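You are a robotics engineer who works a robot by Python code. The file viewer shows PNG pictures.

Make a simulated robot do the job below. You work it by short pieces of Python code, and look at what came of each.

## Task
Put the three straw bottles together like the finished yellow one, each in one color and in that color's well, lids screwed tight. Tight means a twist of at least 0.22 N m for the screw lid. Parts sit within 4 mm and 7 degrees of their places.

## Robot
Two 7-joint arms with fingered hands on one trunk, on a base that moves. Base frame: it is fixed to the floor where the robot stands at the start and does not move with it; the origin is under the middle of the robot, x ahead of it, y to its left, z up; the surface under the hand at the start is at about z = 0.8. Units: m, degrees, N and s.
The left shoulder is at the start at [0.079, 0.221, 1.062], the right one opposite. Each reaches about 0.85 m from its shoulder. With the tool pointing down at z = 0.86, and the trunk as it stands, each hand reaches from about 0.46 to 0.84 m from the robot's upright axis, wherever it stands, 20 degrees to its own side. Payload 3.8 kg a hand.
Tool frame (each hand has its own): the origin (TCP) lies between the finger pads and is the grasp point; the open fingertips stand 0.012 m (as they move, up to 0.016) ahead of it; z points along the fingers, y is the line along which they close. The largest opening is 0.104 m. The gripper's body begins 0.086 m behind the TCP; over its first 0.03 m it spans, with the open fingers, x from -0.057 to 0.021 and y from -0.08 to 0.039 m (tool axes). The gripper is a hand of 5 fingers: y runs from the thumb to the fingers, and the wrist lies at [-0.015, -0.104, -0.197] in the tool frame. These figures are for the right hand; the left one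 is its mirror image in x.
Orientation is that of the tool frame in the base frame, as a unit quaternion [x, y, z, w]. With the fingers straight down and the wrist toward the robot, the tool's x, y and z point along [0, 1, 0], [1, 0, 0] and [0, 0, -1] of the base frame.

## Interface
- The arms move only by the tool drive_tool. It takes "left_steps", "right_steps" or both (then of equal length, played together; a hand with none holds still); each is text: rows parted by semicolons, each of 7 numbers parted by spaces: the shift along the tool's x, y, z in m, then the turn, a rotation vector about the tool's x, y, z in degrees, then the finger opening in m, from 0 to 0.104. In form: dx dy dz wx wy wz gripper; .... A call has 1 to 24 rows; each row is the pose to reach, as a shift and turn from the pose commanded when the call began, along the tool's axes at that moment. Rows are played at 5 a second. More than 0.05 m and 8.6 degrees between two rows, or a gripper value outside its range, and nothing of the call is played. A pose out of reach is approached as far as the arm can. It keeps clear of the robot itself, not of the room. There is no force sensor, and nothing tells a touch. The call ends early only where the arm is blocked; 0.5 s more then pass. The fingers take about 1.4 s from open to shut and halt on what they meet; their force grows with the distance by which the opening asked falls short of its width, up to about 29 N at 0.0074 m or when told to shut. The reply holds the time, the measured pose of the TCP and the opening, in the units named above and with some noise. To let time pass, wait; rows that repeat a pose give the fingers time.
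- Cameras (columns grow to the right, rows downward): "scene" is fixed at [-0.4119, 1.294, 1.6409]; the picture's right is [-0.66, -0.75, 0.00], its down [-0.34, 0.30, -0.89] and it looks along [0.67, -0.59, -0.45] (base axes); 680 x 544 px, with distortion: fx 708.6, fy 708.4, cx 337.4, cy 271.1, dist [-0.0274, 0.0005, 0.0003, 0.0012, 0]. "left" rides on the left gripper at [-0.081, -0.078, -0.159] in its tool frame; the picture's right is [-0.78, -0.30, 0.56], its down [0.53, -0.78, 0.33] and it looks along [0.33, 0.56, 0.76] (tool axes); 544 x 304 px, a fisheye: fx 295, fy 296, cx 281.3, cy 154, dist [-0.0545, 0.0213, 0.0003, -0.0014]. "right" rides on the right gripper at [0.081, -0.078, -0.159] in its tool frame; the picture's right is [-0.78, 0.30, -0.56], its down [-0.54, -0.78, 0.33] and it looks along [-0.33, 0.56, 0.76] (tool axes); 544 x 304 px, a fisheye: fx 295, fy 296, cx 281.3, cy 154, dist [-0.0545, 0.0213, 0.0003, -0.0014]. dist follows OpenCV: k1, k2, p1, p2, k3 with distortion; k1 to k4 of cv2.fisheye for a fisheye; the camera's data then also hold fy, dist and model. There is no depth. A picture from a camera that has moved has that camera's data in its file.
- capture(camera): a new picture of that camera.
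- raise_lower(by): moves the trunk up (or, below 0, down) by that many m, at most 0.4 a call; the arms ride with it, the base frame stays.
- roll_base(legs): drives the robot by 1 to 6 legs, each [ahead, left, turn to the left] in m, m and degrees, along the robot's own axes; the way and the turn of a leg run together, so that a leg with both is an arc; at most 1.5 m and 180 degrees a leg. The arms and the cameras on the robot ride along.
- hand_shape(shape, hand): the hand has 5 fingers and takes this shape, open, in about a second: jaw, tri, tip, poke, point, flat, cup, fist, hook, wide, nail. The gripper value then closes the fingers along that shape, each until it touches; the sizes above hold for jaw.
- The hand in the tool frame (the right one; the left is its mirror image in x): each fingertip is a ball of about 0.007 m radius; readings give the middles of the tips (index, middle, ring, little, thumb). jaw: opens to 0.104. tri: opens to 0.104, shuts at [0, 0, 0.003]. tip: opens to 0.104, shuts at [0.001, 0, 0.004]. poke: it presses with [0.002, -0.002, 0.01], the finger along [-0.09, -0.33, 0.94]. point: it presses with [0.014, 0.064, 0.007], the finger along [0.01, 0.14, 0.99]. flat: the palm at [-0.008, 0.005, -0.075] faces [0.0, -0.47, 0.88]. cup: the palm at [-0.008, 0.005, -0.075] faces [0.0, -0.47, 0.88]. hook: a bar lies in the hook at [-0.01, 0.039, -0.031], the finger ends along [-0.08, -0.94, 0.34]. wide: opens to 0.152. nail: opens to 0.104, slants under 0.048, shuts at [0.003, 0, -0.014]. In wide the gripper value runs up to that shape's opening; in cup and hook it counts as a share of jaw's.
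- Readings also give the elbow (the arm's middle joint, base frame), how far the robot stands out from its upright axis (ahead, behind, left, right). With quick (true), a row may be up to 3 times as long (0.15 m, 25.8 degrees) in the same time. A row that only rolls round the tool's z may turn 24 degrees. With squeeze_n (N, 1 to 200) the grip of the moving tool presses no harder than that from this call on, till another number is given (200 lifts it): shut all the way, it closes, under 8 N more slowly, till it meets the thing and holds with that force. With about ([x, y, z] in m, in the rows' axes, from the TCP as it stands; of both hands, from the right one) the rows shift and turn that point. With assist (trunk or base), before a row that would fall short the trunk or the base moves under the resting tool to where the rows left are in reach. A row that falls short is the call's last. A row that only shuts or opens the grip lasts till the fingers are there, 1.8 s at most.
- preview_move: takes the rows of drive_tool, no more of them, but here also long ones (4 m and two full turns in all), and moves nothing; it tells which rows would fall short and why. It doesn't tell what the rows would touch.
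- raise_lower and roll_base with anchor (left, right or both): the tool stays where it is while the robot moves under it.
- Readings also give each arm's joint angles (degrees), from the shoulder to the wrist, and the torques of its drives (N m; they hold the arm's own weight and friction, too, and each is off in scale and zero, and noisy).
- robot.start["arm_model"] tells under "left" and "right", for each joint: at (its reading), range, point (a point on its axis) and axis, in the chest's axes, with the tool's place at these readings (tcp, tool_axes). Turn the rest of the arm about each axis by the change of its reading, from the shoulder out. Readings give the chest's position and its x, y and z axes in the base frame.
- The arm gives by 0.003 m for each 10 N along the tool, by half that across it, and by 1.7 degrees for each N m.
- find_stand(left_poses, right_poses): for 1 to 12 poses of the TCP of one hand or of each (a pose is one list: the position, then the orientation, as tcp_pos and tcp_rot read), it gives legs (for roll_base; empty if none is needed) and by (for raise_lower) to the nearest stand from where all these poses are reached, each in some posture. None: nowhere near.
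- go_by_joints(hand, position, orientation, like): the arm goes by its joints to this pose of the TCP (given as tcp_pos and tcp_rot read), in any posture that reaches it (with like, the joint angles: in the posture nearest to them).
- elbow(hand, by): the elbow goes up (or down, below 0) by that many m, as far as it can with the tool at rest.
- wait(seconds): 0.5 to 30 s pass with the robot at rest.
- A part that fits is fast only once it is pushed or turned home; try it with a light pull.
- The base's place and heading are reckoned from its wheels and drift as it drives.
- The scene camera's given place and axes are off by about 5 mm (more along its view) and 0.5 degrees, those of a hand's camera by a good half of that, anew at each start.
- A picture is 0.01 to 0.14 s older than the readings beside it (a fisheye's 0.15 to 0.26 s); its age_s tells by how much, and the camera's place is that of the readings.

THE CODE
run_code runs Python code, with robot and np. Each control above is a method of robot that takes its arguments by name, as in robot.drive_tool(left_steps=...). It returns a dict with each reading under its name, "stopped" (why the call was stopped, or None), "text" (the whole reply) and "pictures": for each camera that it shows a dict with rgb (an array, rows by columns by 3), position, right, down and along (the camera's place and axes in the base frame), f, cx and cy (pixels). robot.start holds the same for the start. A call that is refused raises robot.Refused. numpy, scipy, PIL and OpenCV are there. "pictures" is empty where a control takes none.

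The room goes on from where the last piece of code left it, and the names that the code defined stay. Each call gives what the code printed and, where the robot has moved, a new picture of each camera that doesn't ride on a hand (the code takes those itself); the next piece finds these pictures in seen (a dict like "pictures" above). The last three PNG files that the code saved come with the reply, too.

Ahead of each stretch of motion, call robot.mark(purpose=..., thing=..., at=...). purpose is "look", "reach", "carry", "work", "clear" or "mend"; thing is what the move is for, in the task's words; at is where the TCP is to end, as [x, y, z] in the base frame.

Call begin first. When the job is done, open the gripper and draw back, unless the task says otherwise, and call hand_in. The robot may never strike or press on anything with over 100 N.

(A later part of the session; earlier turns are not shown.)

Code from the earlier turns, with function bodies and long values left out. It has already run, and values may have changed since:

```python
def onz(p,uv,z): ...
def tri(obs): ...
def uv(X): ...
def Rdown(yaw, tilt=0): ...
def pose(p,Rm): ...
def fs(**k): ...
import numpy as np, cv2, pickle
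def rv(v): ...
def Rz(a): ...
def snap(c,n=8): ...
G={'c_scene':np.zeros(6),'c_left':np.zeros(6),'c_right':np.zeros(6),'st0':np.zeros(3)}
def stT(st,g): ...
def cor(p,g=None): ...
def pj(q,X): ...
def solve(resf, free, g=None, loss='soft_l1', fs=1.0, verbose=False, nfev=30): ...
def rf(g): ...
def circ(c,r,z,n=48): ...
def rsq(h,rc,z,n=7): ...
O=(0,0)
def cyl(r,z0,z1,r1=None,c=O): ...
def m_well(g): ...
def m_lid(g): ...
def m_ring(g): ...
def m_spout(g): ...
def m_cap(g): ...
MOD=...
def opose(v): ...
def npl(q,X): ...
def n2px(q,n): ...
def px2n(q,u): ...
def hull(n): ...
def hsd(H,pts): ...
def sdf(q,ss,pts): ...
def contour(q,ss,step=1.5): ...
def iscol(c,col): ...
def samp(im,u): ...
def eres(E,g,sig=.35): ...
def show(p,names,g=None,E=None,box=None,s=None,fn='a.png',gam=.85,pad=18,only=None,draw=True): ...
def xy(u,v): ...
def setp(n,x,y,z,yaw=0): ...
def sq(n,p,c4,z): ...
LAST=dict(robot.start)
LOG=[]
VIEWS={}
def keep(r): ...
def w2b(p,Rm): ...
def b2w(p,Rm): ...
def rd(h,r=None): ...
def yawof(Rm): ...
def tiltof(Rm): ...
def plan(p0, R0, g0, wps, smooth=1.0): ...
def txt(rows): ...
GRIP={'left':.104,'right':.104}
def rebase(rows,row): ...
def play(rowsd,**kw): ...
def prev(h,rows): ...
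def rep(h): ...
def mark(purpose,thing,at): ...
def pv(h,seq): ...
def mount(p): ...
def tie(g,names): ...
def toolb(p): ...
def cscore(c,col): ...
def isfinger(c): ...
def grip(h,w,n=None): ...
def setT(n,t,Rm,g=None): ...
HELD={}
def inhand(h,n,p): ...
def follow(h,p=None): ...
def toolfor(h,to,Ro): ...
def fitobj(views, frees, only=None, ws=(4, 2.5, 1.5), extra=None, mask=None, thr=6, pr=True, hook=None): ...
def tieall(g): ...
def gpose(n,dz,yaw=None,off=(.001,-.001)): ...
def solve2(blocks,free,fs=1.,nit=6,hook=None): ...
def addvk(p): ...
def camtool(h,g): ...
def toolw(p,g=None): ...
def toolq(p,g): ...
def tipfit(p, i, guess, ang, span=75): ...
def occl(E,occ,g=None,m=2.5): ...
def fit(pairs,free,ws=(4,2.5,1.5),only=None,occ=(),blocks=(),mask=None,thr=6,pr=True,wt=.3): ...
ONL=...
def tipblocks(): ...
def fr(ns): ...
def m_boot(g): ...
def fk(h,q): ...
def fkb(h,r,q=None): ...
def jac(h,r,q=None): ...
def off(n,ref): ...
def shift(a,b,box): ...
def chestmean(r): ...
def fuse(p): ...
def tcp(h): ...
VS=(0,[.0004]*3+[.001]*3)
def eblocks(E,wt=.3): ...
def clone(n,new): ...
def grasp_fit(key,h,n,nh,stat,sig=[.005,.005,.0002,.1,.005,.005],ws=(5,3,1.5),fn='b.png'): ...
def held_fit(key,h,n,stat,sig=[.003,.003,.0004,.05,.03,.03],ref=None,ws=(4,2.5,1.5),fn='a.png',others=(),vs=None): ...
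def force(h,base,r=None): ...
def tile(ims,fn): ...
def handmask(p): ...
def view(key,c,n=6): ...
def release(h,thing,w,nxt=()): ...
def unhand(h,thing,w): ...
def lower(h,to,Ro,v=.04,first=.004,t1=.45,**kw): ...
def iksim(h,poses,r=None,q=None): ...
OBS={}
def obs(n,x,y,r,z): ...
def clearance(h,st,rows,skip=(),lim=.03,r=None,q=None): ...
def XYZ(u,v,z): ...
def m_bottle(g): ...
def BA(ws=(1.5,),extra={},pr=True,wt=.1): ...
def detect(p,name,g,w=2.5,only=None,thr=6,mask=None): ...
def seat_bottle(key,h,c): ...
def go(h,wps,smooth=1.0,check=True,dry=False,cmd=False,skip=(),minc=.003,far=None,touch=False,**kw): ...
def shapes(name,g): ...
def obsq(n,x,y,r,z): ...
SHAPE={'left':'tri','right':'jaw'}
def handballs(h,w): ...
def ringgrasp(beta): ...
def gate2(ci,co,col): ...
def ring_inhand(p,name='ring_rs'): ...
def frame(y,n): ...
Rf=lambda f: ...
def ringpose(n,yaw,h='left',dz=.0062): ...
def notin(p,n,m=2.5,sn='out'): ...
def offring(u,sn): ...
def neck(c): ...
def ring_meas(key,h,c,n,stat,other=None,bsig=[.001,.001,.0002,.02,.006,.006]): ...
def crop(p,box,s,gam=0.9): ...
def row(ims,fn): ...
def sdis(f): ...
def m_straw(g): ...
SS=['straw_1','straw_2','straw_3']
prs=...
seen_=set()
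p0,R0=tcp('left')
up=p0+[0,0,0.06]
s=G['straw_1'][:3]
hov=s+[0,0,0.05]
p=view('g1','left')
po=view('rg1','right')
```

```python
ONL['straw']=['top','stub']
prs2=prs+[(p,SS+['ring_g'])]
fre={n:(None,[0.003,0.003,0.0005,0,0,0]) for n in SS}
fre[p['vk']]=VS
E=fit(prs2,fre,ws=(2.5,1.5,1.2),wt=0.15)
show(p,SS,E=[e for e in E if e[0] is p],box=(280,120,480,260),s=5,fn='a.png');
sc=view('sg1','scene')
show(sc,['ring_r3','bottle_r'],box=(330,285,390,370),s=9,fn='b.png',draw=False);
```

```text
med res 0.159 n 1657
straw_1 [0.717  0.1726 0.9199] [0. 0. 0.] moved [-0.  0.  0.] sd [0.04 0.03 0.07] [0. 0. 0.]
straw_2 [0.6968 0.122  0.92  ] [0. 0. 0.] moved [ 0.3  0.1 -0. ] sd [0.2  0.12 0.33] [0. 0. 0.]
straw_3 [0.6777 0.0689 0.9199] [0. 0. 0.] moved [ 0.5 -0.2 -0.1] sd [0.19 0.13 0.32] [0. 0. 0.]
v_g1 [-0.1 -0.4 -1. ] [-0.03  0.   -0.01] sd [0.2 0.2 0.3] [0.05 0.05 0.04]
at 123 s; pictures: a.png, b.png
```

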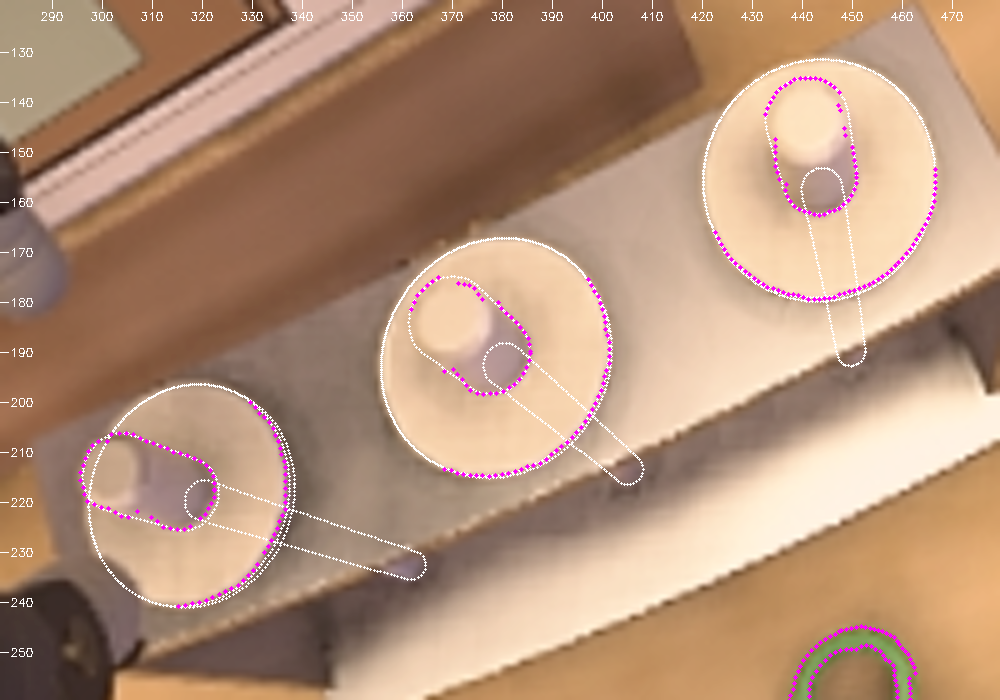

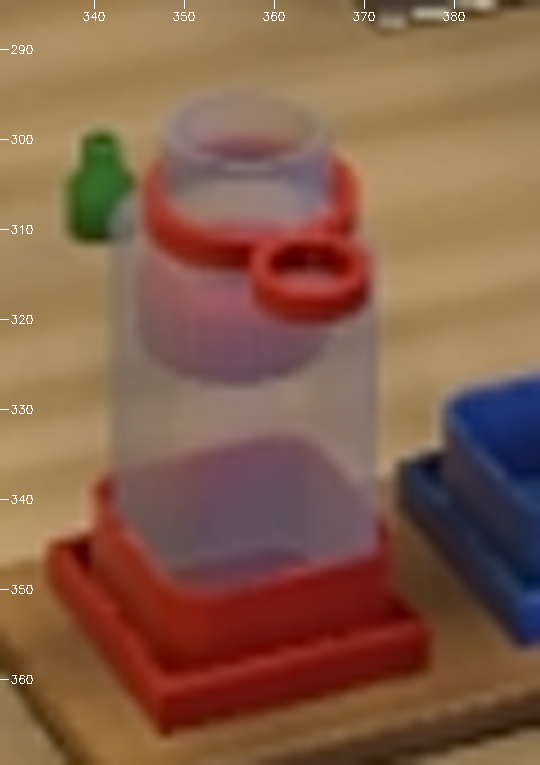

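```python
OBS.pop('straw_1')
s=G['straw_1'][:3].copy()
go('left',[(s+[0,0,0.0145],Rdown(-15),0.030,0.06)],skip=('rack',),minc=0.001)
grip('left',0.0,10)
p=grasp_fit('g2','left','straw_1','straw_rh',['straw_2','straw_3'],sig=[0.003,0.003,0.0003,0,0.03,0.03],ws=(4,2.5,1.5))
show(p,['straw_rh'],box=(230,140,350,260),s=8,fn='a.png',draw=False);
```

```text
clear: {} elbow end [0.31  0.318 1.096] q [ 77.  24. -57.  55.  55. -62.   9.] ikerr 0.0001
left t=124.8 tcp [0.7168 0.1722 0.9336] yaw -15.07 tilt [-0.09 -0.35] grip 0.0319 q [77.0, 23.9, -56.5, 54.1, 55.7, -62.0, 8.6] tq [19.17, 0.28, 5.17, 3.34, -0.18, 0.85, 0.05]
   actual-aim uvz mm [-0.1 -0.4 -0.8] deg [-0.36 -0.03 -0.07] | actual-cmd [-0.4 -0.8 -0.9] [-0.28 -0.21 -0.15] elbow [0.3089, 0.3161, 1.0973]
left t=126.7 tcp [0.717  0.1719 0.9347] yaw -15.04 tilt [-0.49 -0.02] grip 0.0033 q [77.4, 23.5, -56.7, 53.5, 55.7, -62.4, 8.4] tq [19.26, 0.59, 5.41, 3.65, -0.11, 0.82, 0.03]
[[-0.009, 0.0084, 0.0035], [0.0095, 0.0051, 0.003], [0.0252, -0.007, -0.0602], [0.0359, -0.0081, -0.0661], [0.0003, -0.0103, 0.003]]
med res 0.182 n 228
v_g2 [-0.1  0.7 -0.1] [ 0.04  0.03 -0.02] sd [0.2 0.2 0.4] [0.05 0.05 0.05]
med res 0.301 n 43
straw_rh [0.7193 0.1727 0.92  ] [ 0.   -0.23  0.06] moved [2.4 0.1 0. ] sd [0.43 0.32 0.3 ] [0.   1.63 1.66]
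in hand straw_rh [0.0006 0.0025 0.0146] yaw 15.03 axis [ 0.14 -0.49]
at 127 s; pictures: scene, b.png, a.png
```

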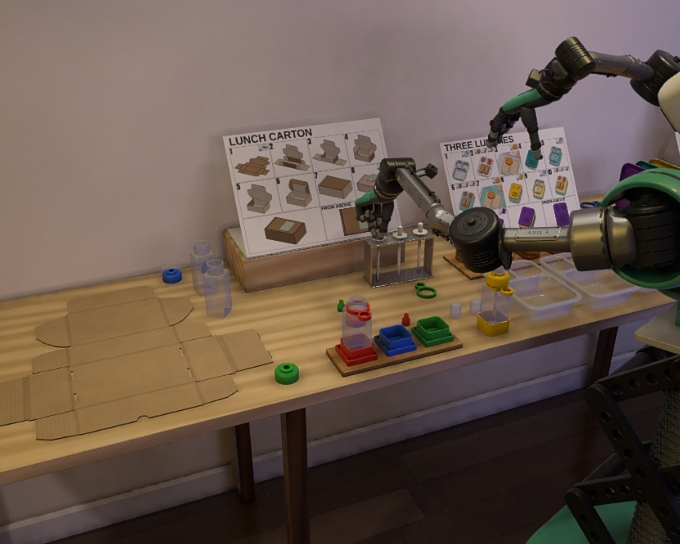

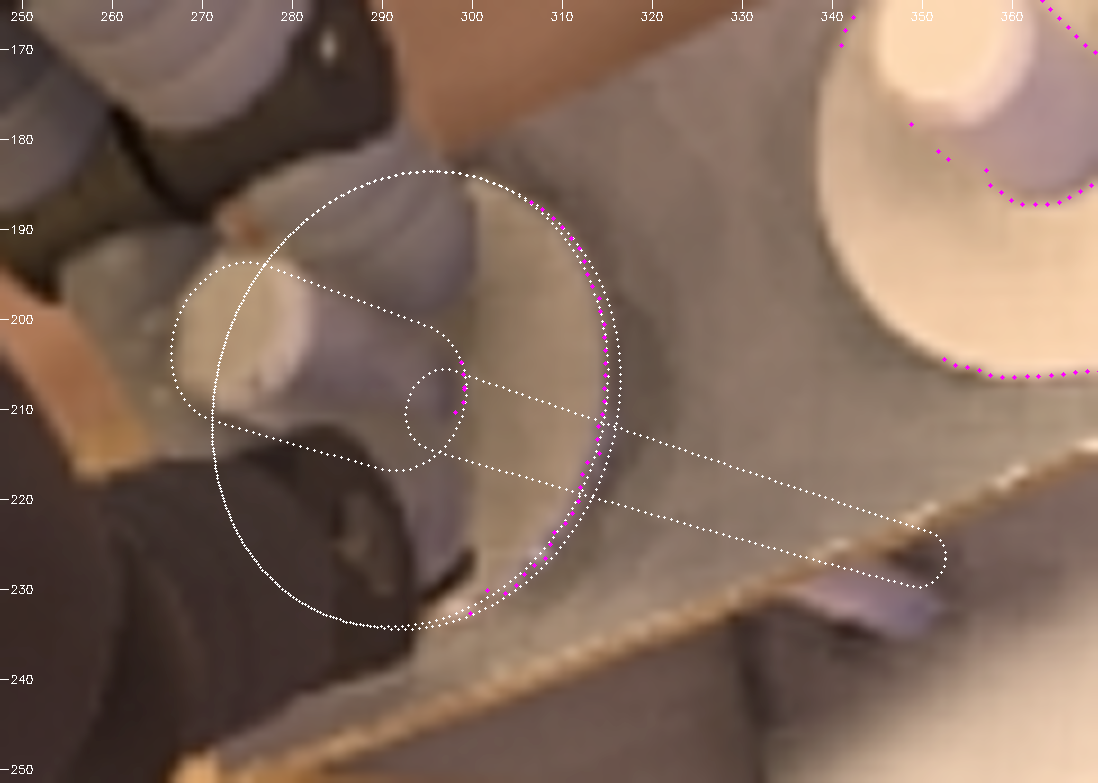

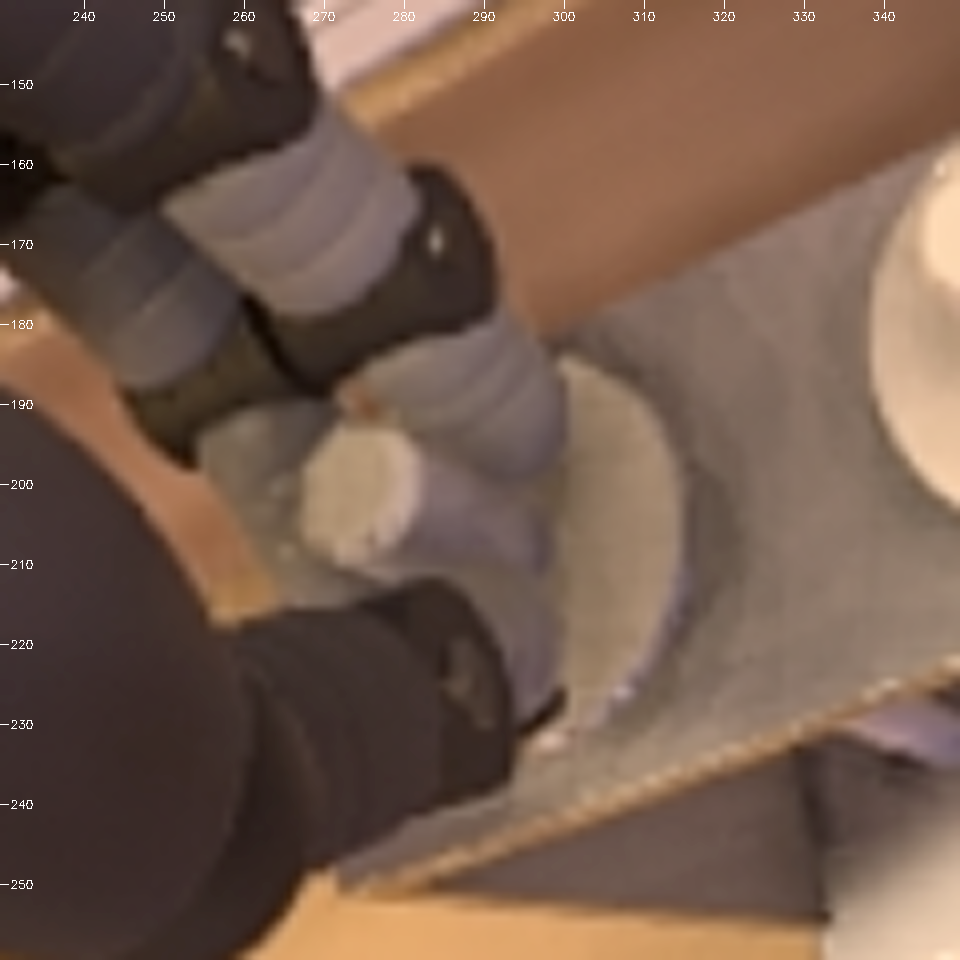

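```python
p0,R0=tcp('left')
nk=neck('r'); print(nk)
nk=np.array(nk[:3]) if not isinstance(nk,tuple) else np.array(nk[0])
Rp=Rdown(15)
tgt=np.array([nk[0],nk[1],0.9437+0.113+0.016+0.0146])-Rp@np.array([0.0006,0.002,0])
top=np.array([p0[0],p0[1],1.06])
wps=[(p0+[0,0,0.012],None,None,0.04),(top,None,None,0.11),(top+[-0.01,0.012,0.03],None,None,0.13),(tgt+[0.015,-0.018,0.006],Rp,None,0.22),(tgt,Rp,None,0.08)]
go('left',wps,dry=True,skip=('rack',))
```

```text
[0.4962 0.4503 0.9436]
   clear: {} elbow end [0.087 0.511 1.178] q [ 78.  87. -53. 106.  74. -77.  33.] ikerr 0.0004
19 rows: every row is in reach
at 127 s; pictures: scene
```

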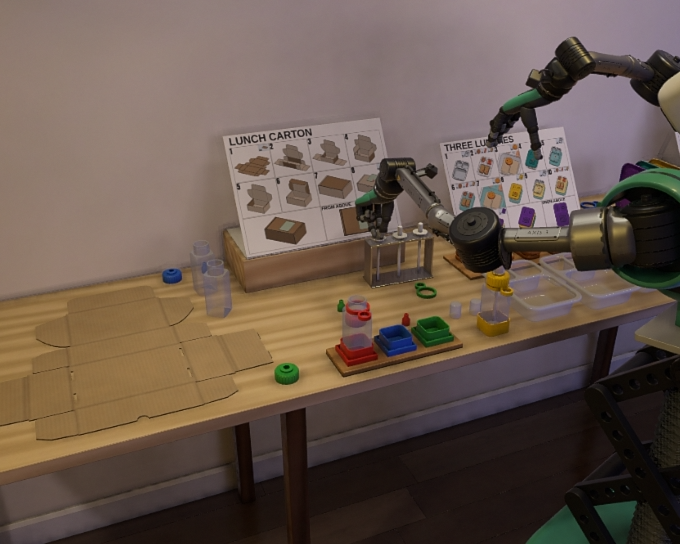

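```python
mark('carry','straw',[nk[0],nk[1],0.96])
go('left',wps,skip=('rack',))
p=view('g3','left'); po=view('rg3','right'); po.pop('hm',None); sc=view('sg3','scene')
follow('left',p)
print(LAST['left_fingertips'])
show(p,['straw_rh','bottle_r'],box=(220,140,400,300),s=5,fn='a.png')
show(po,['straw_rh','bottle_r'],box=(0,0,120,140),s=6,fn='b.png')
show(sc,['straw_rh','bottle_r'],box=(320,215,400,335),s=7,fn='c.png');
```

```text
clear: {} elbow end [0.087 0.511 1.178] q [ 78.  87. -53. 106.  74. -77.  33.] ikerr 0.0004
left t=130.9 tcp [0.4952 0.4484 1.0891] yaw 15.23 tilt [-0.3   0.11] grip 0.0034 q [67.5, 85.2, -40.7, 105.2, 72.7, -79.5, 32.9] tq [8.74, 4.91, 7.42, 0.03, -0.38, 0.6, 0.0]
   actual-aim uvz mm [ 1.  -0.5  1.8] deg [0.01 0.32 0.23] | actual-cmd [ 1.  -0.5  1.8] [0.01 0.32 0.23] elbow [0.0896, 0.5102, 1.1734]
[[-0.009, 0.0084, 0.0035], [0.009, 0.0062, 0.0044], [0.0247, -0.0034, -0.0658], [0.0374, -0.0057, -0.0697], [0.0002, -0.0099, 0.0021]]
at 131 s; pictures: scene, a.png, b.png, c.png
```

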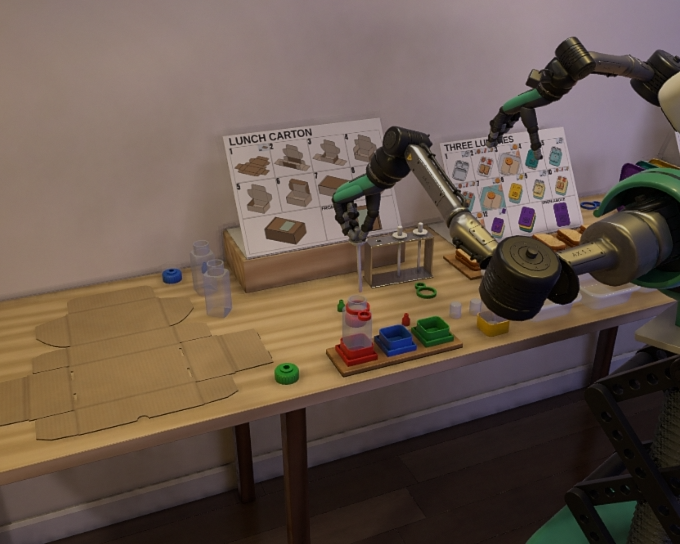

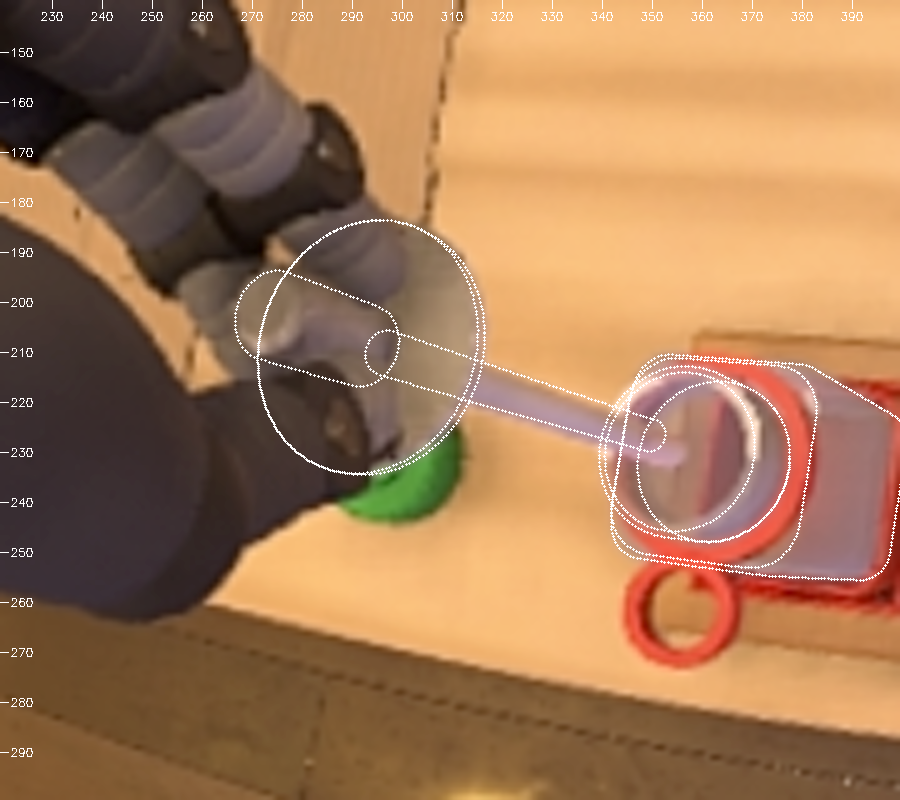

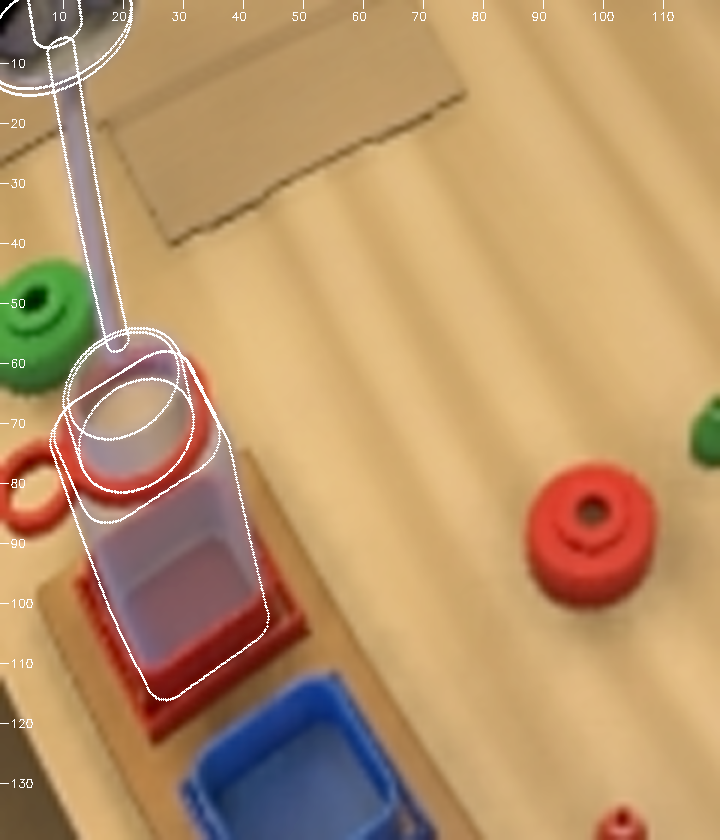

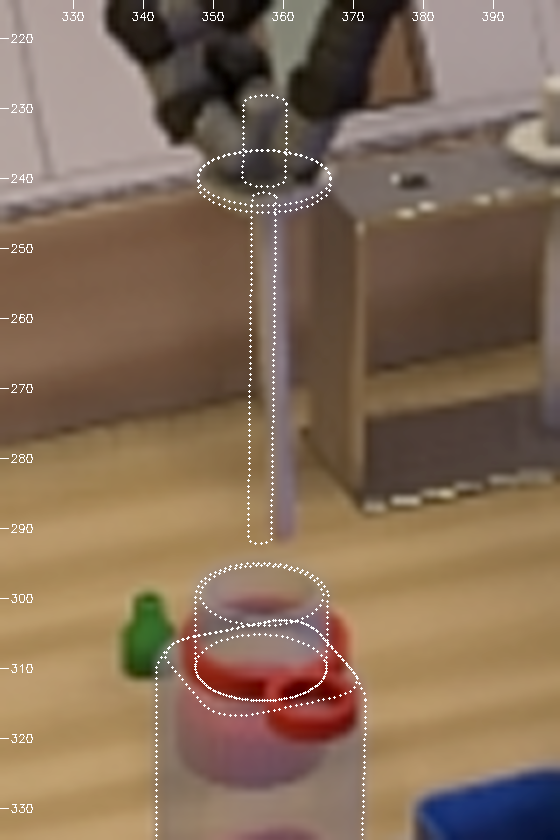

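```python
STAT2=['well_r','well_b','well_g','boot_g2','boot_r2','boot_b2','lid_r','lid_g','spout_r','spout_g','ring_g']
def vfit(p,stat,occ=(),vs=None,pr=True):
    return fit([(p,stat)],{p['vk']:vs or VS},ws=(3,1.5),occ=occ,wt=0.05,pr=pr)
def visible(p,names,m=4):
    q=cor(p); H,W=p['rgb'].shape[:2]; out=[]
    for n in names:
        X=G[n][:3]+[0,0,0.01]
        if (X-q['position'])@np.array(q['along'])<0.03: continue
        u=pj(q,X[None])[0]
        if m<u[0]<W-m and m<u[1]<H-m: out.append(n)
    return out
print(visible(p,STAT2),visible(po,STAT2))
vfit(p,visible(p,STAT2)+['bottle_r','ring_r3'],occ=['straw_rh'])
vfit(po,visible(po,STAT2),vs=(0,[0.001,0.001,0.001,0.003,0.003,0.003]))
follow('left',p)
G['straw_rh'][4:]+=[0.0,0.0]
# tube end by hand: left cam (355,231), scene (360.3,291)
X=tri([(cor(p),(354.0,230.3)),(cor(sc),(360.2,290.6)),(cor(po),(19.5,55.5))]); print(X)
```

```text
['well_r', 'well_b', 'well_g', 'boot_g2', 'boot_r2', 'boot_b2', 'lid_r', 'lid_g', 'spout_r', 'spout_g'] ['well_r', 'well_b', 'well_g', 'boot_g2', 'boot_r2', 'boot_b2', 'lid_r', 'lid_g', 'spout_r', 'spout_g', 'ring_g']
med res 0.176 n 1160
v_g3 [ 0.2  0.  -0.2] [-0.02  0.02  0.02] sd [0.3 0.3 0.3] [0.04 0.04 0.04]
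med res 0.165 n 761
v_rg3 [-0.1  0.1  0.1] [-0.03 -0.    0.  ] sd [0.8 0.8 0.8] [0.08 0.08 0.07]
(array([0.4938, 0.4454, 0.9652]), [array([-1.1, -1.1]), array([-0.6, -0.9]), array([-0.6,  2.3])])
at 131 s; pictures: none, as the robot has not moved
```

```python
def pblock(p,n,loc,px,sig=0.5):
    # point constraint: model point loc of object n is seen at px in view p
    def f(g):
        Ro,to=opose(g[n]); return (pj(cor(p,g),(to+Ro@np.array(loc))[None])[0]-np.array(px))/sig
    return f
print(sdis(solve2)[:1500]); print(sdis(eblocks)); print(sdis(tipblocks)[:800])
```

```text
G .items|self call0 GET_ITER: LOAD_FAST_AND_CLEAR:k LOAD_FAST_AND_CLEAR:v SWAP:3 BUILD_MAP:0 SWAP:2 GET_ITER: FOR_ITER:to L3 UNPACK_SEQUENCE:2 STORE_FAST_STORE_FAST:k, v k np .array|self v float call2 MAP_ADD:2 JUMP_BACKWARD:to L2 END_FOR: POP_TOP: ->g ->k ->v BUILD_LIST:0 ->idx BUILD_LIST:0 ->mu BUILD_LIST:0 ->sg free .items|self call0 GET_ITER: FOR_ITER:to L11 UNPACK_SEQUENCE:2 ->k UNPACK_SEQUENCE:2 STORE_FAST_STORE_FAST:m, s LOAD_FAST_LOAD_FAST:g, k [] ->v np .broadcast_to|self LOAD_FAST_LOAD_FAST:s, v .shape call2 STORE_FAST_LOAD_FAST:s, m POP_JUMP_IF_NOT_NONE:to L6 v .copy|self call0 JUMP_FORWARD:to L7 np .broadcast_to|self LOAD_FAST_LOAD_FAST:m, v .shape call2 ->m range len v call1 call1 GET_ITER: FOR_ITER:to L10 ->i LOAD_FAST_LOAD_FAST:s, i [] #0 COMPARE_OP:bool(>) POP_JUMP_IF_TRUE:to L9 JUMP_BACKWARD:to L8 idx .append|self LOAD_FAST_LOAD_FAST:k, i BUILD_TUPLE:2 call1 POP_TOP: mu .append|self LOAD_FAST_LOAD_FAST:m, i [] call1 POP_TOP: sg .append|self LOAD_FAST_LOAD_FAST:s, i [] call1 POP_TOP: JUMP_BACKWARD:to L8 L10::END_FOR POP_TOP: JUMP_BACKWARD:to L5 L11::END_FOR POP_TOP: np .array|self mu call1 np .array|self sg call1 STORE_FAST_STORE_FAST:sg, mu BUILD_MAP:0 ->cols enumerate idx call1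 GET_ITER: L12::to L13 UNPACK_SEQUENCE:2 ->j UNPACK_SEQUENCE:2 STORE_FAST_STORE_FAST:k, i cols .setdefault|self k BUILD_LIST:0 call2 .append|self j call1 POP_TOP: JUMP_BACKWARD:to L12 L13::END_FOR POP_TOP: range nit call1 GET_ITER: L14::2 FOR_ITER:to L37 ->it np .array|self idx GET_ITE
BUILD_MAP:0 ->d E GET_ITER: FOR_ITER:to L2 STORE_FAST_LOAD_FAST:e, d .setdefault|self id e #0 [] call1 e #1 [] BUILD_TUPLE:2 BUILD_LIST:0 call2 .append|self e call1 POP_TOP: JUMP_BACKWARD:to L1 END_FOR: POP_TOP: d .values|self call0 GET_ITER: LOAD_FAST_AND_CLEAR:es SWAP:2 BUILD_LIST:0 SWAP:2 GET_ITER: FOR_ITER:to L7 STORE_FAST_LOAD_FAST:es, es BUILD_TUPLE:1 #<code object <lambda> at 0x7f5a71b35c30, file "code25", line 38> MAKE_FUNCTION: SET_FUNCTION_ATTRIBUTE:defaults es #0 [] #1 [] #'d_' es #0 [] #1 [] .split|self #'_' call1 #0 [] op+ #'c_' es #0 [] #0 [] #'cam' [] op+ #'b_' es #0 [] #0 [] #'cam' [] op+ es #0 [] #0 [] .get|self #'vk' call1 es #0 [] #0 [] #'cam' [] #'scene' COMPARE_OP:bool(!=) POP_JUMP_IF_FALSE:to L5 es #0 [] #0 [] .get|self #'st' call1 JUMP_FORWARD:to L6 #None ZT .get|self es #0 [] #1 [] call1 BUILD_LIST:7 wt BUILD_TUPLE:3 LIST_APPEND:2 JUMP_BACKWARD:to L4 END_FOR: POP_TOP: SWAP:2 ->es RETURN_VALUE: SWAP:2 POP_TOP: SWAP:2 ->es RERAISE:0 eres LOAD_FAST_LOAD_FAST:es, g call2 RETURN_VALUE:
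TIPS GET_ITER: LOAD_FAST_AND_CLEAR:p LOAD_FAST_AND_CLEAR:X LOAD_FAST_AND_CLEAR:c SWAP:4 BUILD_LIST:0 SWAP:2 GET_ITER: FOR_ITER:to L3 UNPACK_SEQUENCE:3 STORE_FAST_STORE_FAST:p, X STORE_FAST_LOAD_FAST:c, p LOAD_FAST_LOAD_FAST:X, c BUILD_TUPLE:3 #<code object <lambda> at 0x7f5a71f6c8b0, file "code16", line 3> MAKE_FUNCTION: SET_FUNCTION_ATTRIBUTE:defaults #'c_' p #'cam' [] op+ BUILD_LIST:1 #0 BUILD_TUPLE:3 LIST_APPEND:2 JUMP_BACKWARD:to L2 END_FOR: POP_TOP: SWAP:4 ->c ->X ->p RETURN_VALUE: SWAP:2 POP_TOP: SWAP:4 ->c ->X ->p RERAISE:0 pj toolq LOAD_FAST_LOAD_FAST:p, g call2 X call2 #0 [] c #None #2 BINARY_SLICE: op- #1.0 op/ RETURN_VALUE:
at 131 s; pictures: none, as the robot has not moved
```

```python
def pblock(p,n,loc,px,sig=0.5):
    def f(g):
        Ro,to=opose(g[n]); return (pj(cor(p,g),(to+Ro@np.array(loc))[None])[0]-np.array(px))/sig
    return (f,[n],0)
n='straw_rh'
follow('left',p)
bl=[pblock(p,n,(0,0,-0.111),(353.8,230.2),0.7),pblock(sc,n,(0,0,-0.111),(360.2,290.3),0.7)]
fit([(p,[n])],{n:(None,[0.002,0.002,0.0004,0,0.08,0.08])},ws=(2,),blocks=bl,only={'straw':['top']},wt=0.2)
E=fit([(p,[n]),(sc,[n]),(po,[n])],{n:(None,[0.002,0.002,0.0004,0,0.08,0.08])},ws=(1.5,1.2),blocks=bl,only={'straw':['top','stub','tube']},wt=0.1)
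inhand('left',n,p)
show(p,[n],E=[e for e in E if e[0] is p],box=(250,170,380,260),s=8,fn='a.png')
show(sc,[n],E=[e for e in E if e[0] is sc],box=(330,215,390,305),s=8,fn='c.png');
```

```text
med res 0.175 n 35
straw_rh [0.4972 0.4482 1.0744] [30.27 -1.6   2.22] moved [-0.4 -1.4  0. ] sd [0.21 0.22 0.38] [0.   0.35 0.34]
med res 0.246 n 466
straw_rh [0.4975 0.4484 1.0747] [30.27 -1.78  2.2 ] moved [0.3 0.2 0.4] sd [0.21 0.23 0.3 ] [0.   0.22 0.19]
in hand straw_rh [-0.0006  0.002   0.0142] yaw 15.0 axis [1.32 2.36]
at 131 s; pictures: a.png, c.png
```

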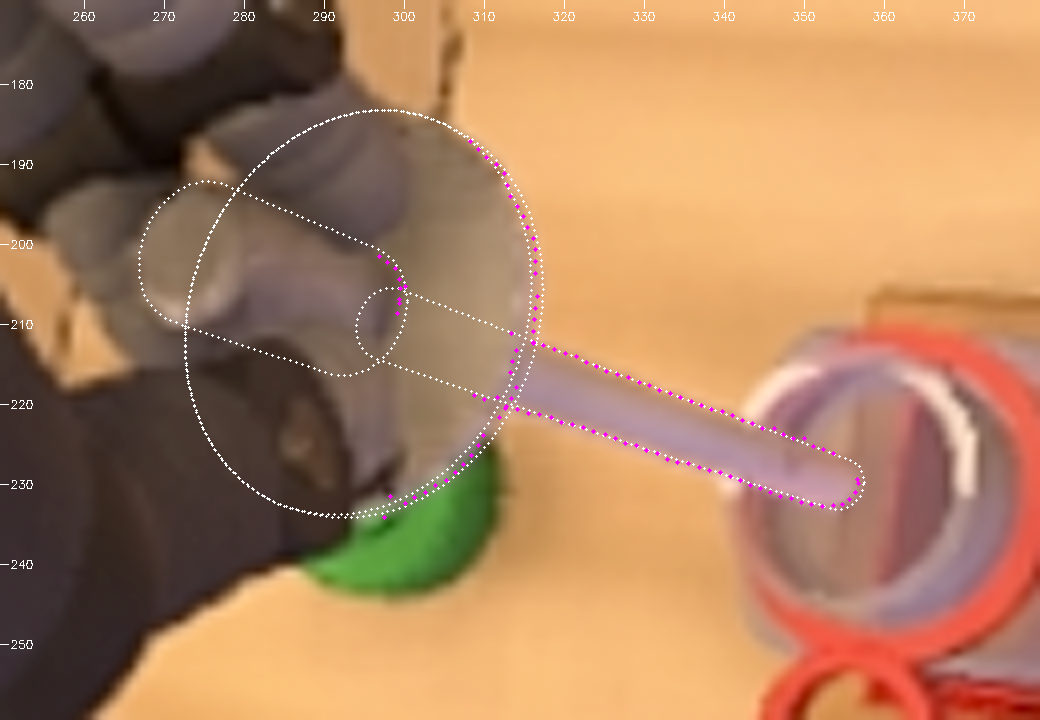

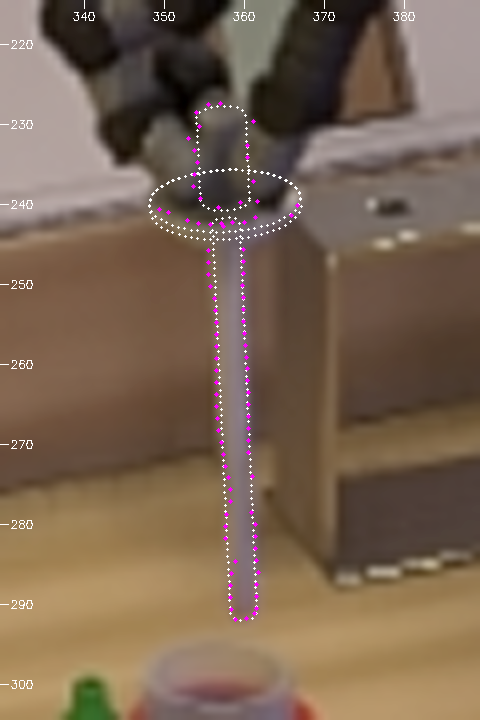

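```python
fit([(p,['bottle_r']),(po,['bottle_r']),(sc,['bottle_r'])],{'bottle_r':(None,[0.0005,0.0005,0.0001,0.01,0.004,0.004])},ws=(2,1.5),occ=['straw_rh'],only={'bottle':['mouth','neck','out']},wt=0.08)
nk=neck('r'); print(nk)
Ro=Rz(np.degrees(G[n][3]))
lower('left',nk+[0,0,0.0105],Ro,v=0.10,first=0.012,t1=0.4,skip=('bottle_r',))
base0=[LAST]
p=view('g4','left'); po=view('rg4','right'); po.pop('hm',None); sc=view('sg4','scene')
follow('left',p)
vfit(p,visible(p,STAT2)+['ring_r3'],occ=[n,'bottle_r'])
follow('left',p)
E=fit([(p,[n])],{n:(None,[0.001,0.001,0.0003,0,0.005,0.005])},ws=(2,1.2),only={'straw':['top','stub']},wt=0.1)
inhand('left',n,p); print('off',(G[n][:3]-nk)*1000)
show(p,[n,'bottle_r'],E=E,box=(240,160,380,280),s=7,fn='a.png')
show(sc,[n,'bottle_r'],box=(330,270,390,330),s=12,fn='b.png',draw=False);
show(po,[n,'bottle_r'],box=(0,30,70,100),s=10,fn='c.png');
```

```text
med res 0.306 n 344
bottle_r [0.4967 0.4509 0.8151] [-18.99   0.2    0.08] moved [0.3 0.  0. ] sd [0.34 0.35 0.1 ] [0.53 0.17 0.17]
[0.4968 0.4505 0.9436]
   clear: {} elbow end [0.065 0.514 1.18 ] q [ 49.  92. -45. 111.  63. -56.  44.] ikerr 0.0000
left t=133.4 tcp [0.4945 0.4499 0.9696] yaw 15.07 tilt [1.83 2.03] grip 0.0034 q [54.7, 91.8, -50.7, 111.3, 63.3, -57.1, 43.2] tq [7.71, 6.4, 7.92, -0.29, -0.47, 0.62, -0.02]
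   actual-aim uvz mm [ 0.2 -0.   1.3] deg [ 0.1   0.15 -0.14] | actual-cmd [ 0.2 -0.   1.3] [ 0.1   0.15 -0.14] elbow [0.0661, 0.5129, 1.1785]
med res 0.107 n 1316
v_g4 [ 0.  -0.  -0.1] [-0.    0.02  0.04] sd [0.2 0.2 0.2] [0.04 0.04 0.04]
med res 0.235 n 38
straw_rh [0.497  0.4501 0.9553] [30.16  0.15  0.08] moved [-0.  -0.4 -0. ] sd [0.32 0.26 0.3 ] [0.   0.29 0.29]
in hand straw_rh [-0.0009  0.0019  0.0142] yaw 15.0 axis [1.31 2.36]
off [ 0.1888 -0.3904 11.6985]
at 133 s; pictures: scene, a.png, b.png, c.png
```

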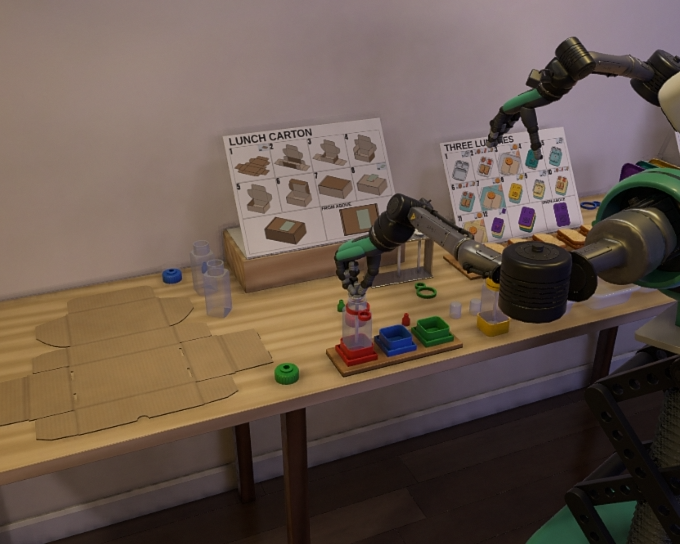

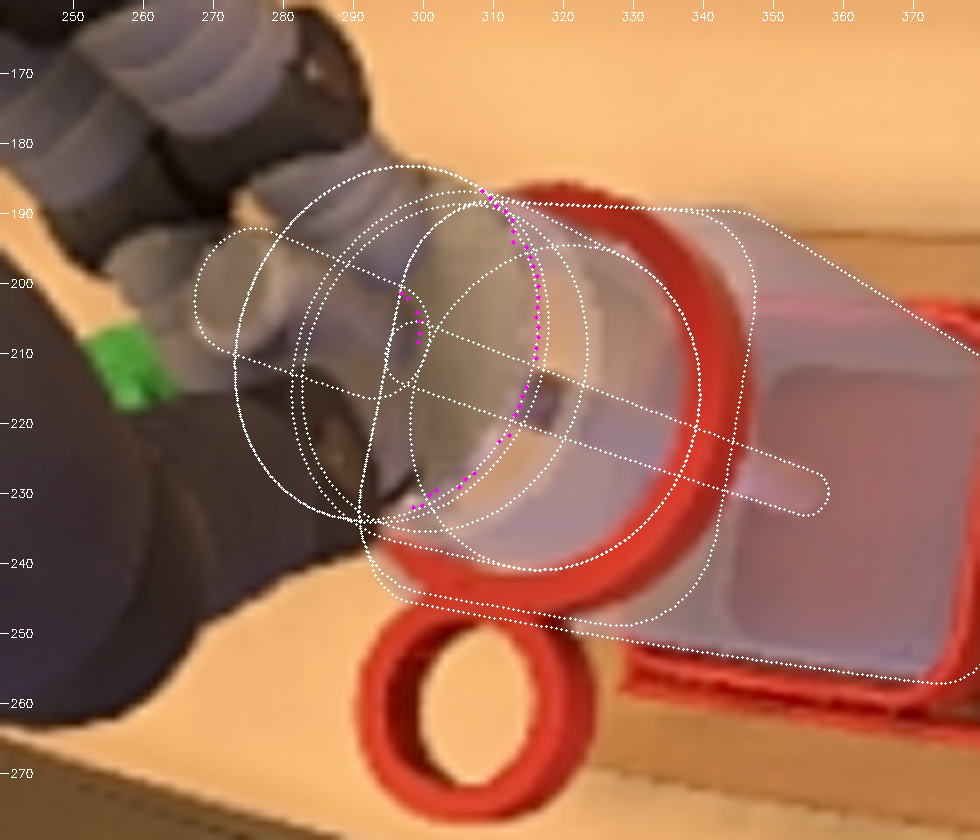

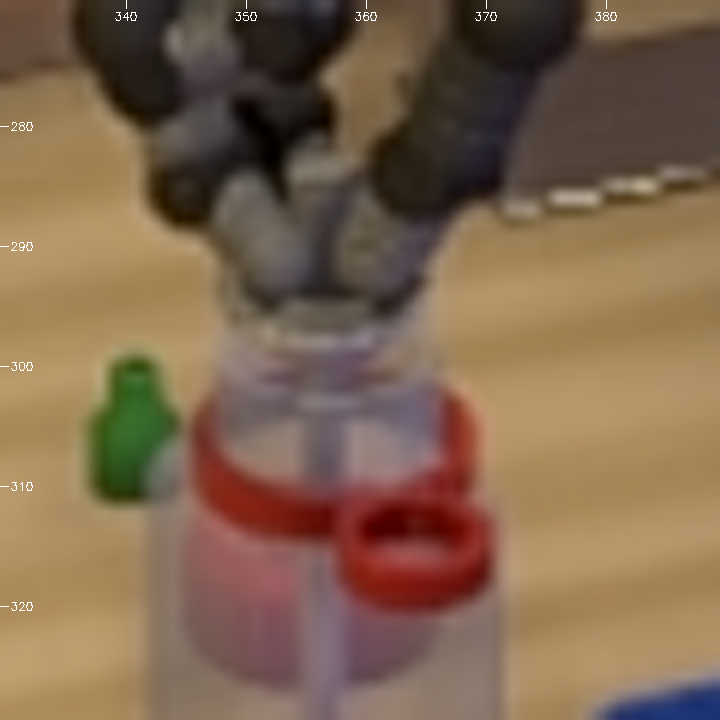

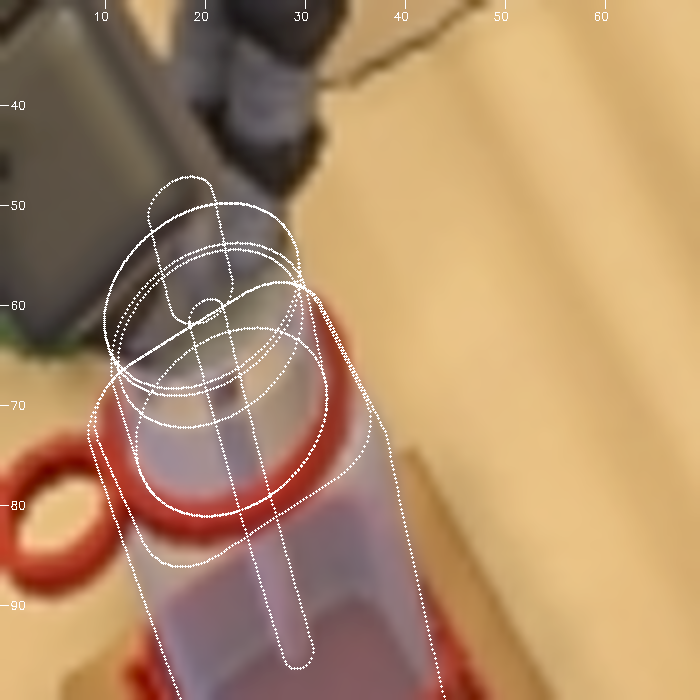

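```python
a=show(p,[n,'bottle_r'],box=(285,175,355,255),s=10,fn='a.png',draw=False)
b=show(p,['bottle_r'],box=(285,175,355,255),s=10,fn='a.png')
tile([a,b],'a.png')
a=show(VIEWS['g3'],['bottle_r'],box=(330,200,400,265),s=10,fn='b.png',draw=False)
b=show(VIEWS['g3'],['bottle_r'],box=(330,200,400,265),s=10,fn='b.png')
tile([a,b],'b.png')
a=show(VIEWS['g0'],['bottle_r'],box=(255,130,365,240),s=7,fn='c.png',draw=False)
b=show(VIEWS['g0'],['bottle_r'],box=(255,130,365,240),s=7,fn='c.png')
tile([a,b],'c.png')
```

```text
at 133 s; pictures: a.png, b.png, c.png
```

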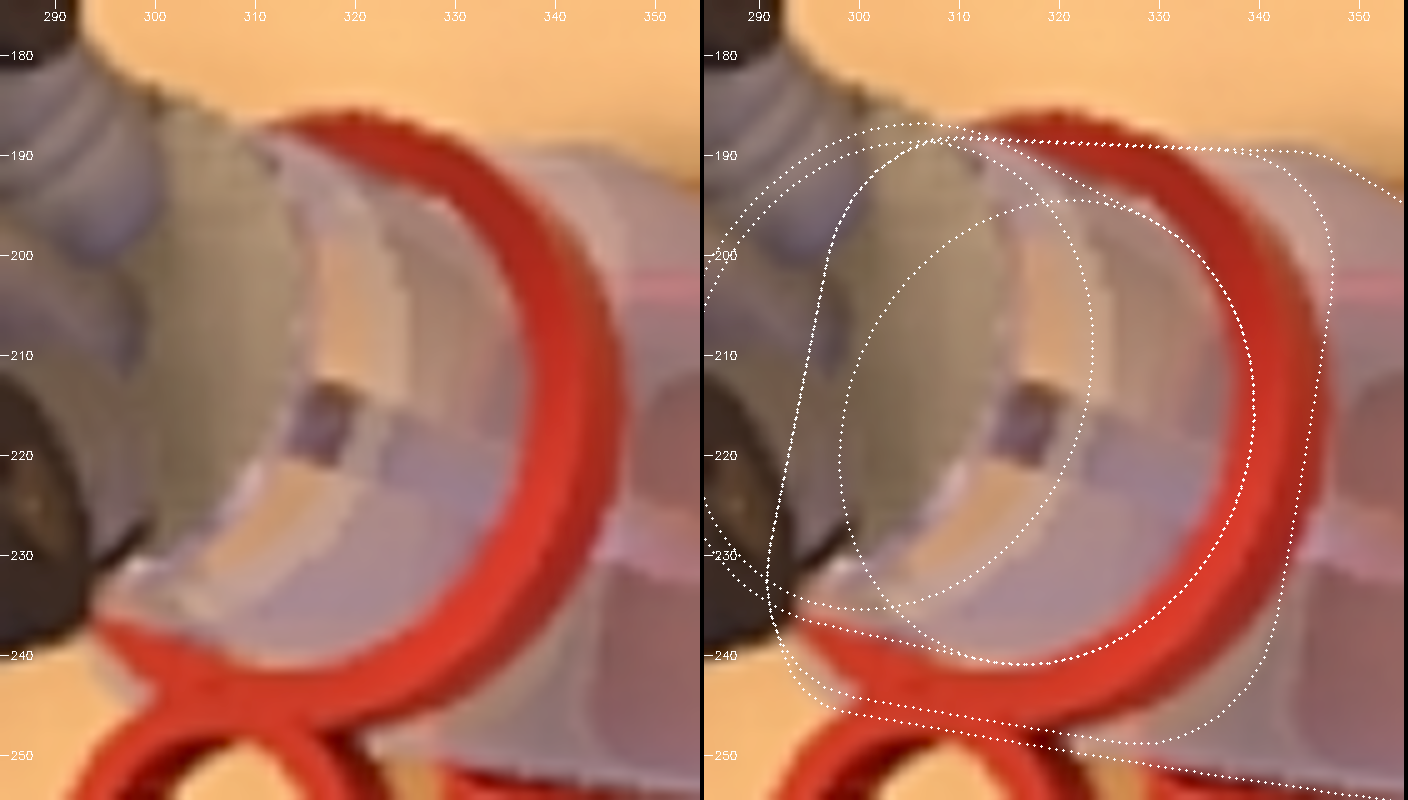

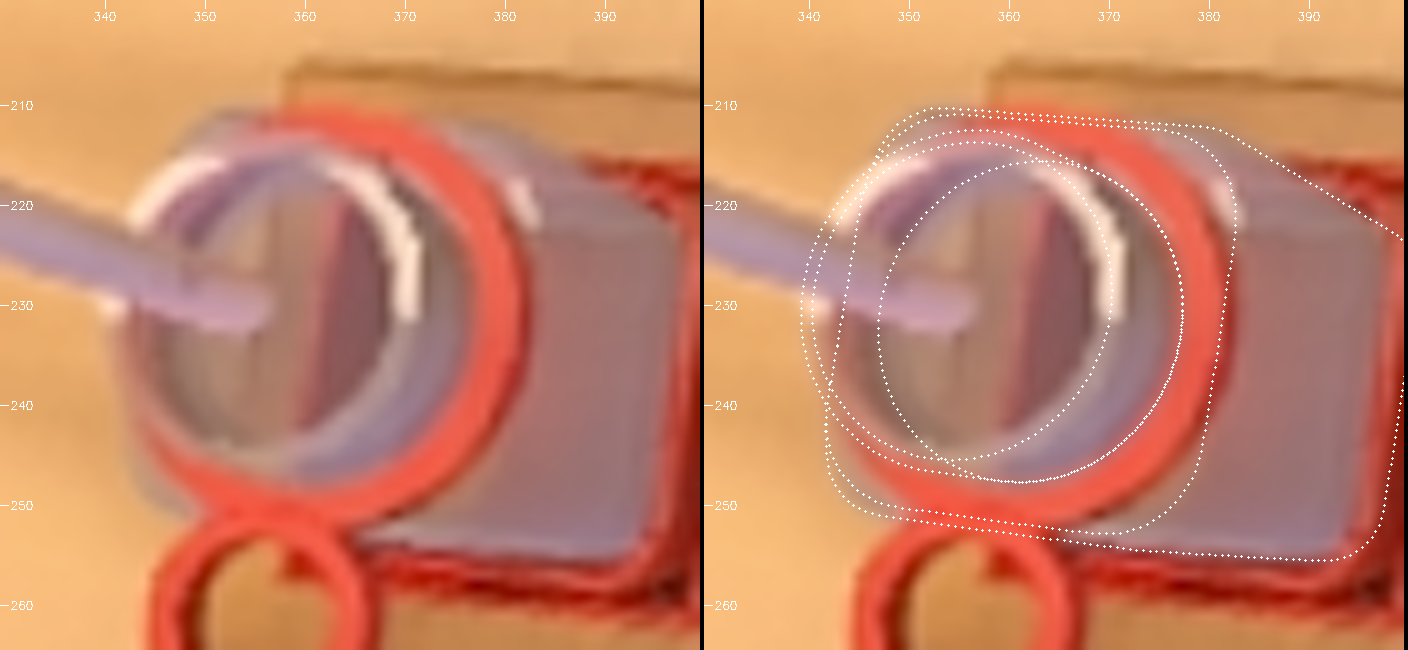

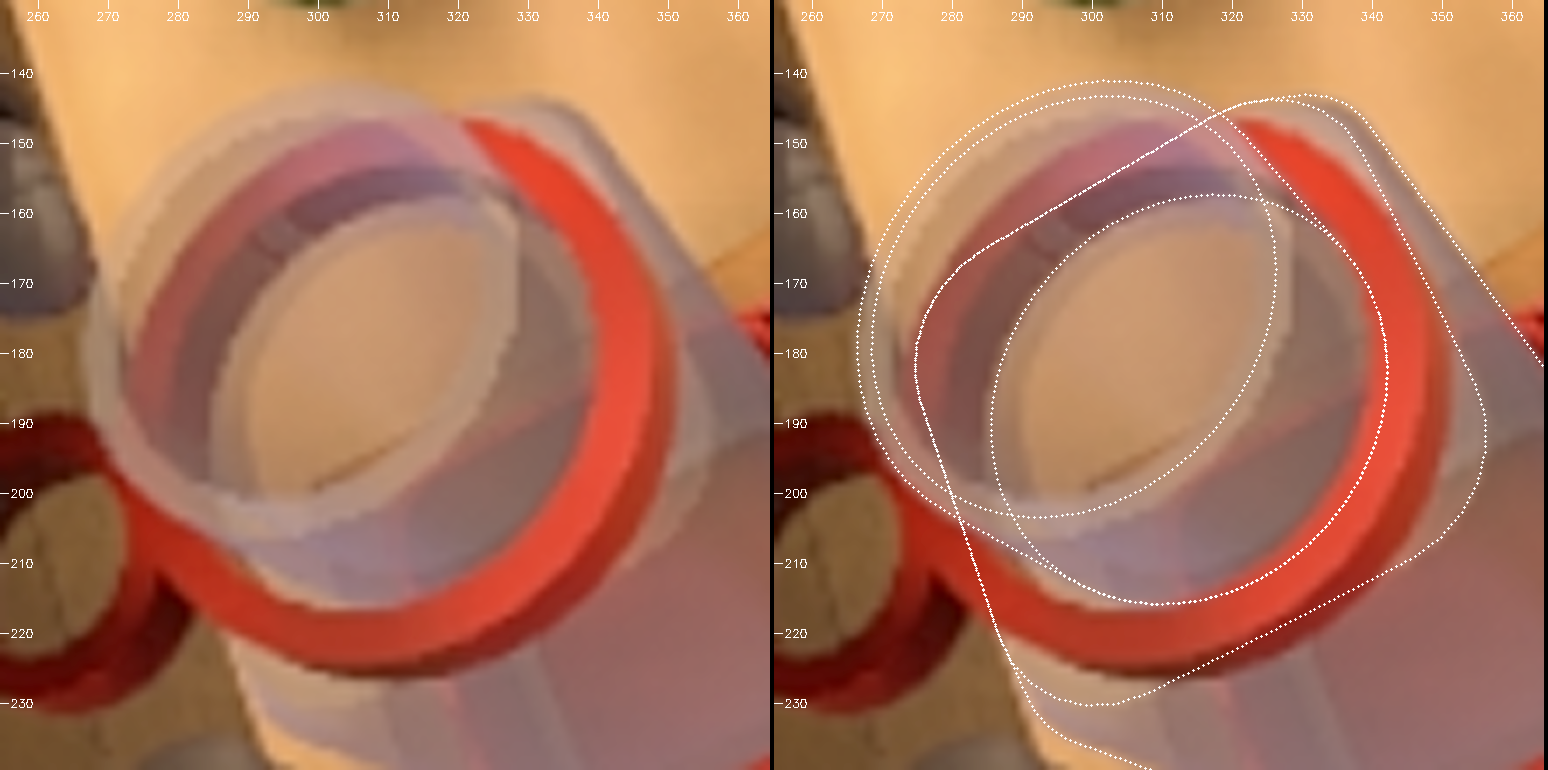

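```python
_mb=m_bottle
def m_bottle2(g):
    d=g['d_bottle']; return _mb(g)+[('lip',[circ(O,d[3],d[4])],0)]
MOD['bottle']=m_bottle2
G['d_bottle'][5]=0.016
p0v=VIEWS['g0']; p0v.pop('hm',None)
vfit(p0v,visible(p0v,STAT2)+['ring_r3'],occ=['bottle_r'])
pp=[(p0v,['bottle_r']),(VIEWS['g3'],['bottle_r']),(p,['bottle_r'])]
E=fit(pp,{'bottle_r':(None,[0.0007,0.0007,0.0003,0.0,0.004,0.004]),'d_bottle':(None,[0,0,0,0.0003,0,0.0005,0,0,0,0])},ws=(1.5,1.2),occ=['straw_rh'],only={'bottle':['mouth','lip']},wt=0.1,thr=3)
print(neck('r'),G['d_bottle'])
a=show(p0v,['bottle_r'],E=[e for e in E if e[0] is p0v],box=(255,130,365,240),s=7,fn='c.png',only={'bottle':['mouth','lip']}) 
b=show(p,['bottle_r'],E=[e for e in E if e[0] is p],box=(275,170,355,250),s=9.6,fn='c.png')
tile([a,b],'c.png')
```

```text
med res 0.140 n 590
v_g0 [ 0.9  0.6 -0.1] [-0.07 -0.03  0.05] sd [0.2 0.2 0.2] [0.04 0.04 0.04]
med res 0.242 n 163
bottle_r [0.4966 0.4507 0.8151] [-18.99   0.24   0.06] moved [-0.1 -0.2  0.1] sd [0.43 0.45 0.28] [0.   0.18 0.18]
d_bottle [0.025  0.0084 0.0996 0.0189 0.1285 0.0165 0.0237 0.0111 0.1047 0.0022] [0.     0.     0.     0.0002 0.     0.0002 0.     0.     0.     0.    ]
[0.4967 0.4502 0.9437] [0.025  0.0084 0.0996 0.0189 0.1285 0.0165 0.0237 0.0111 0.1047 0.0022]
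at 133 s; pictures: c.png
```

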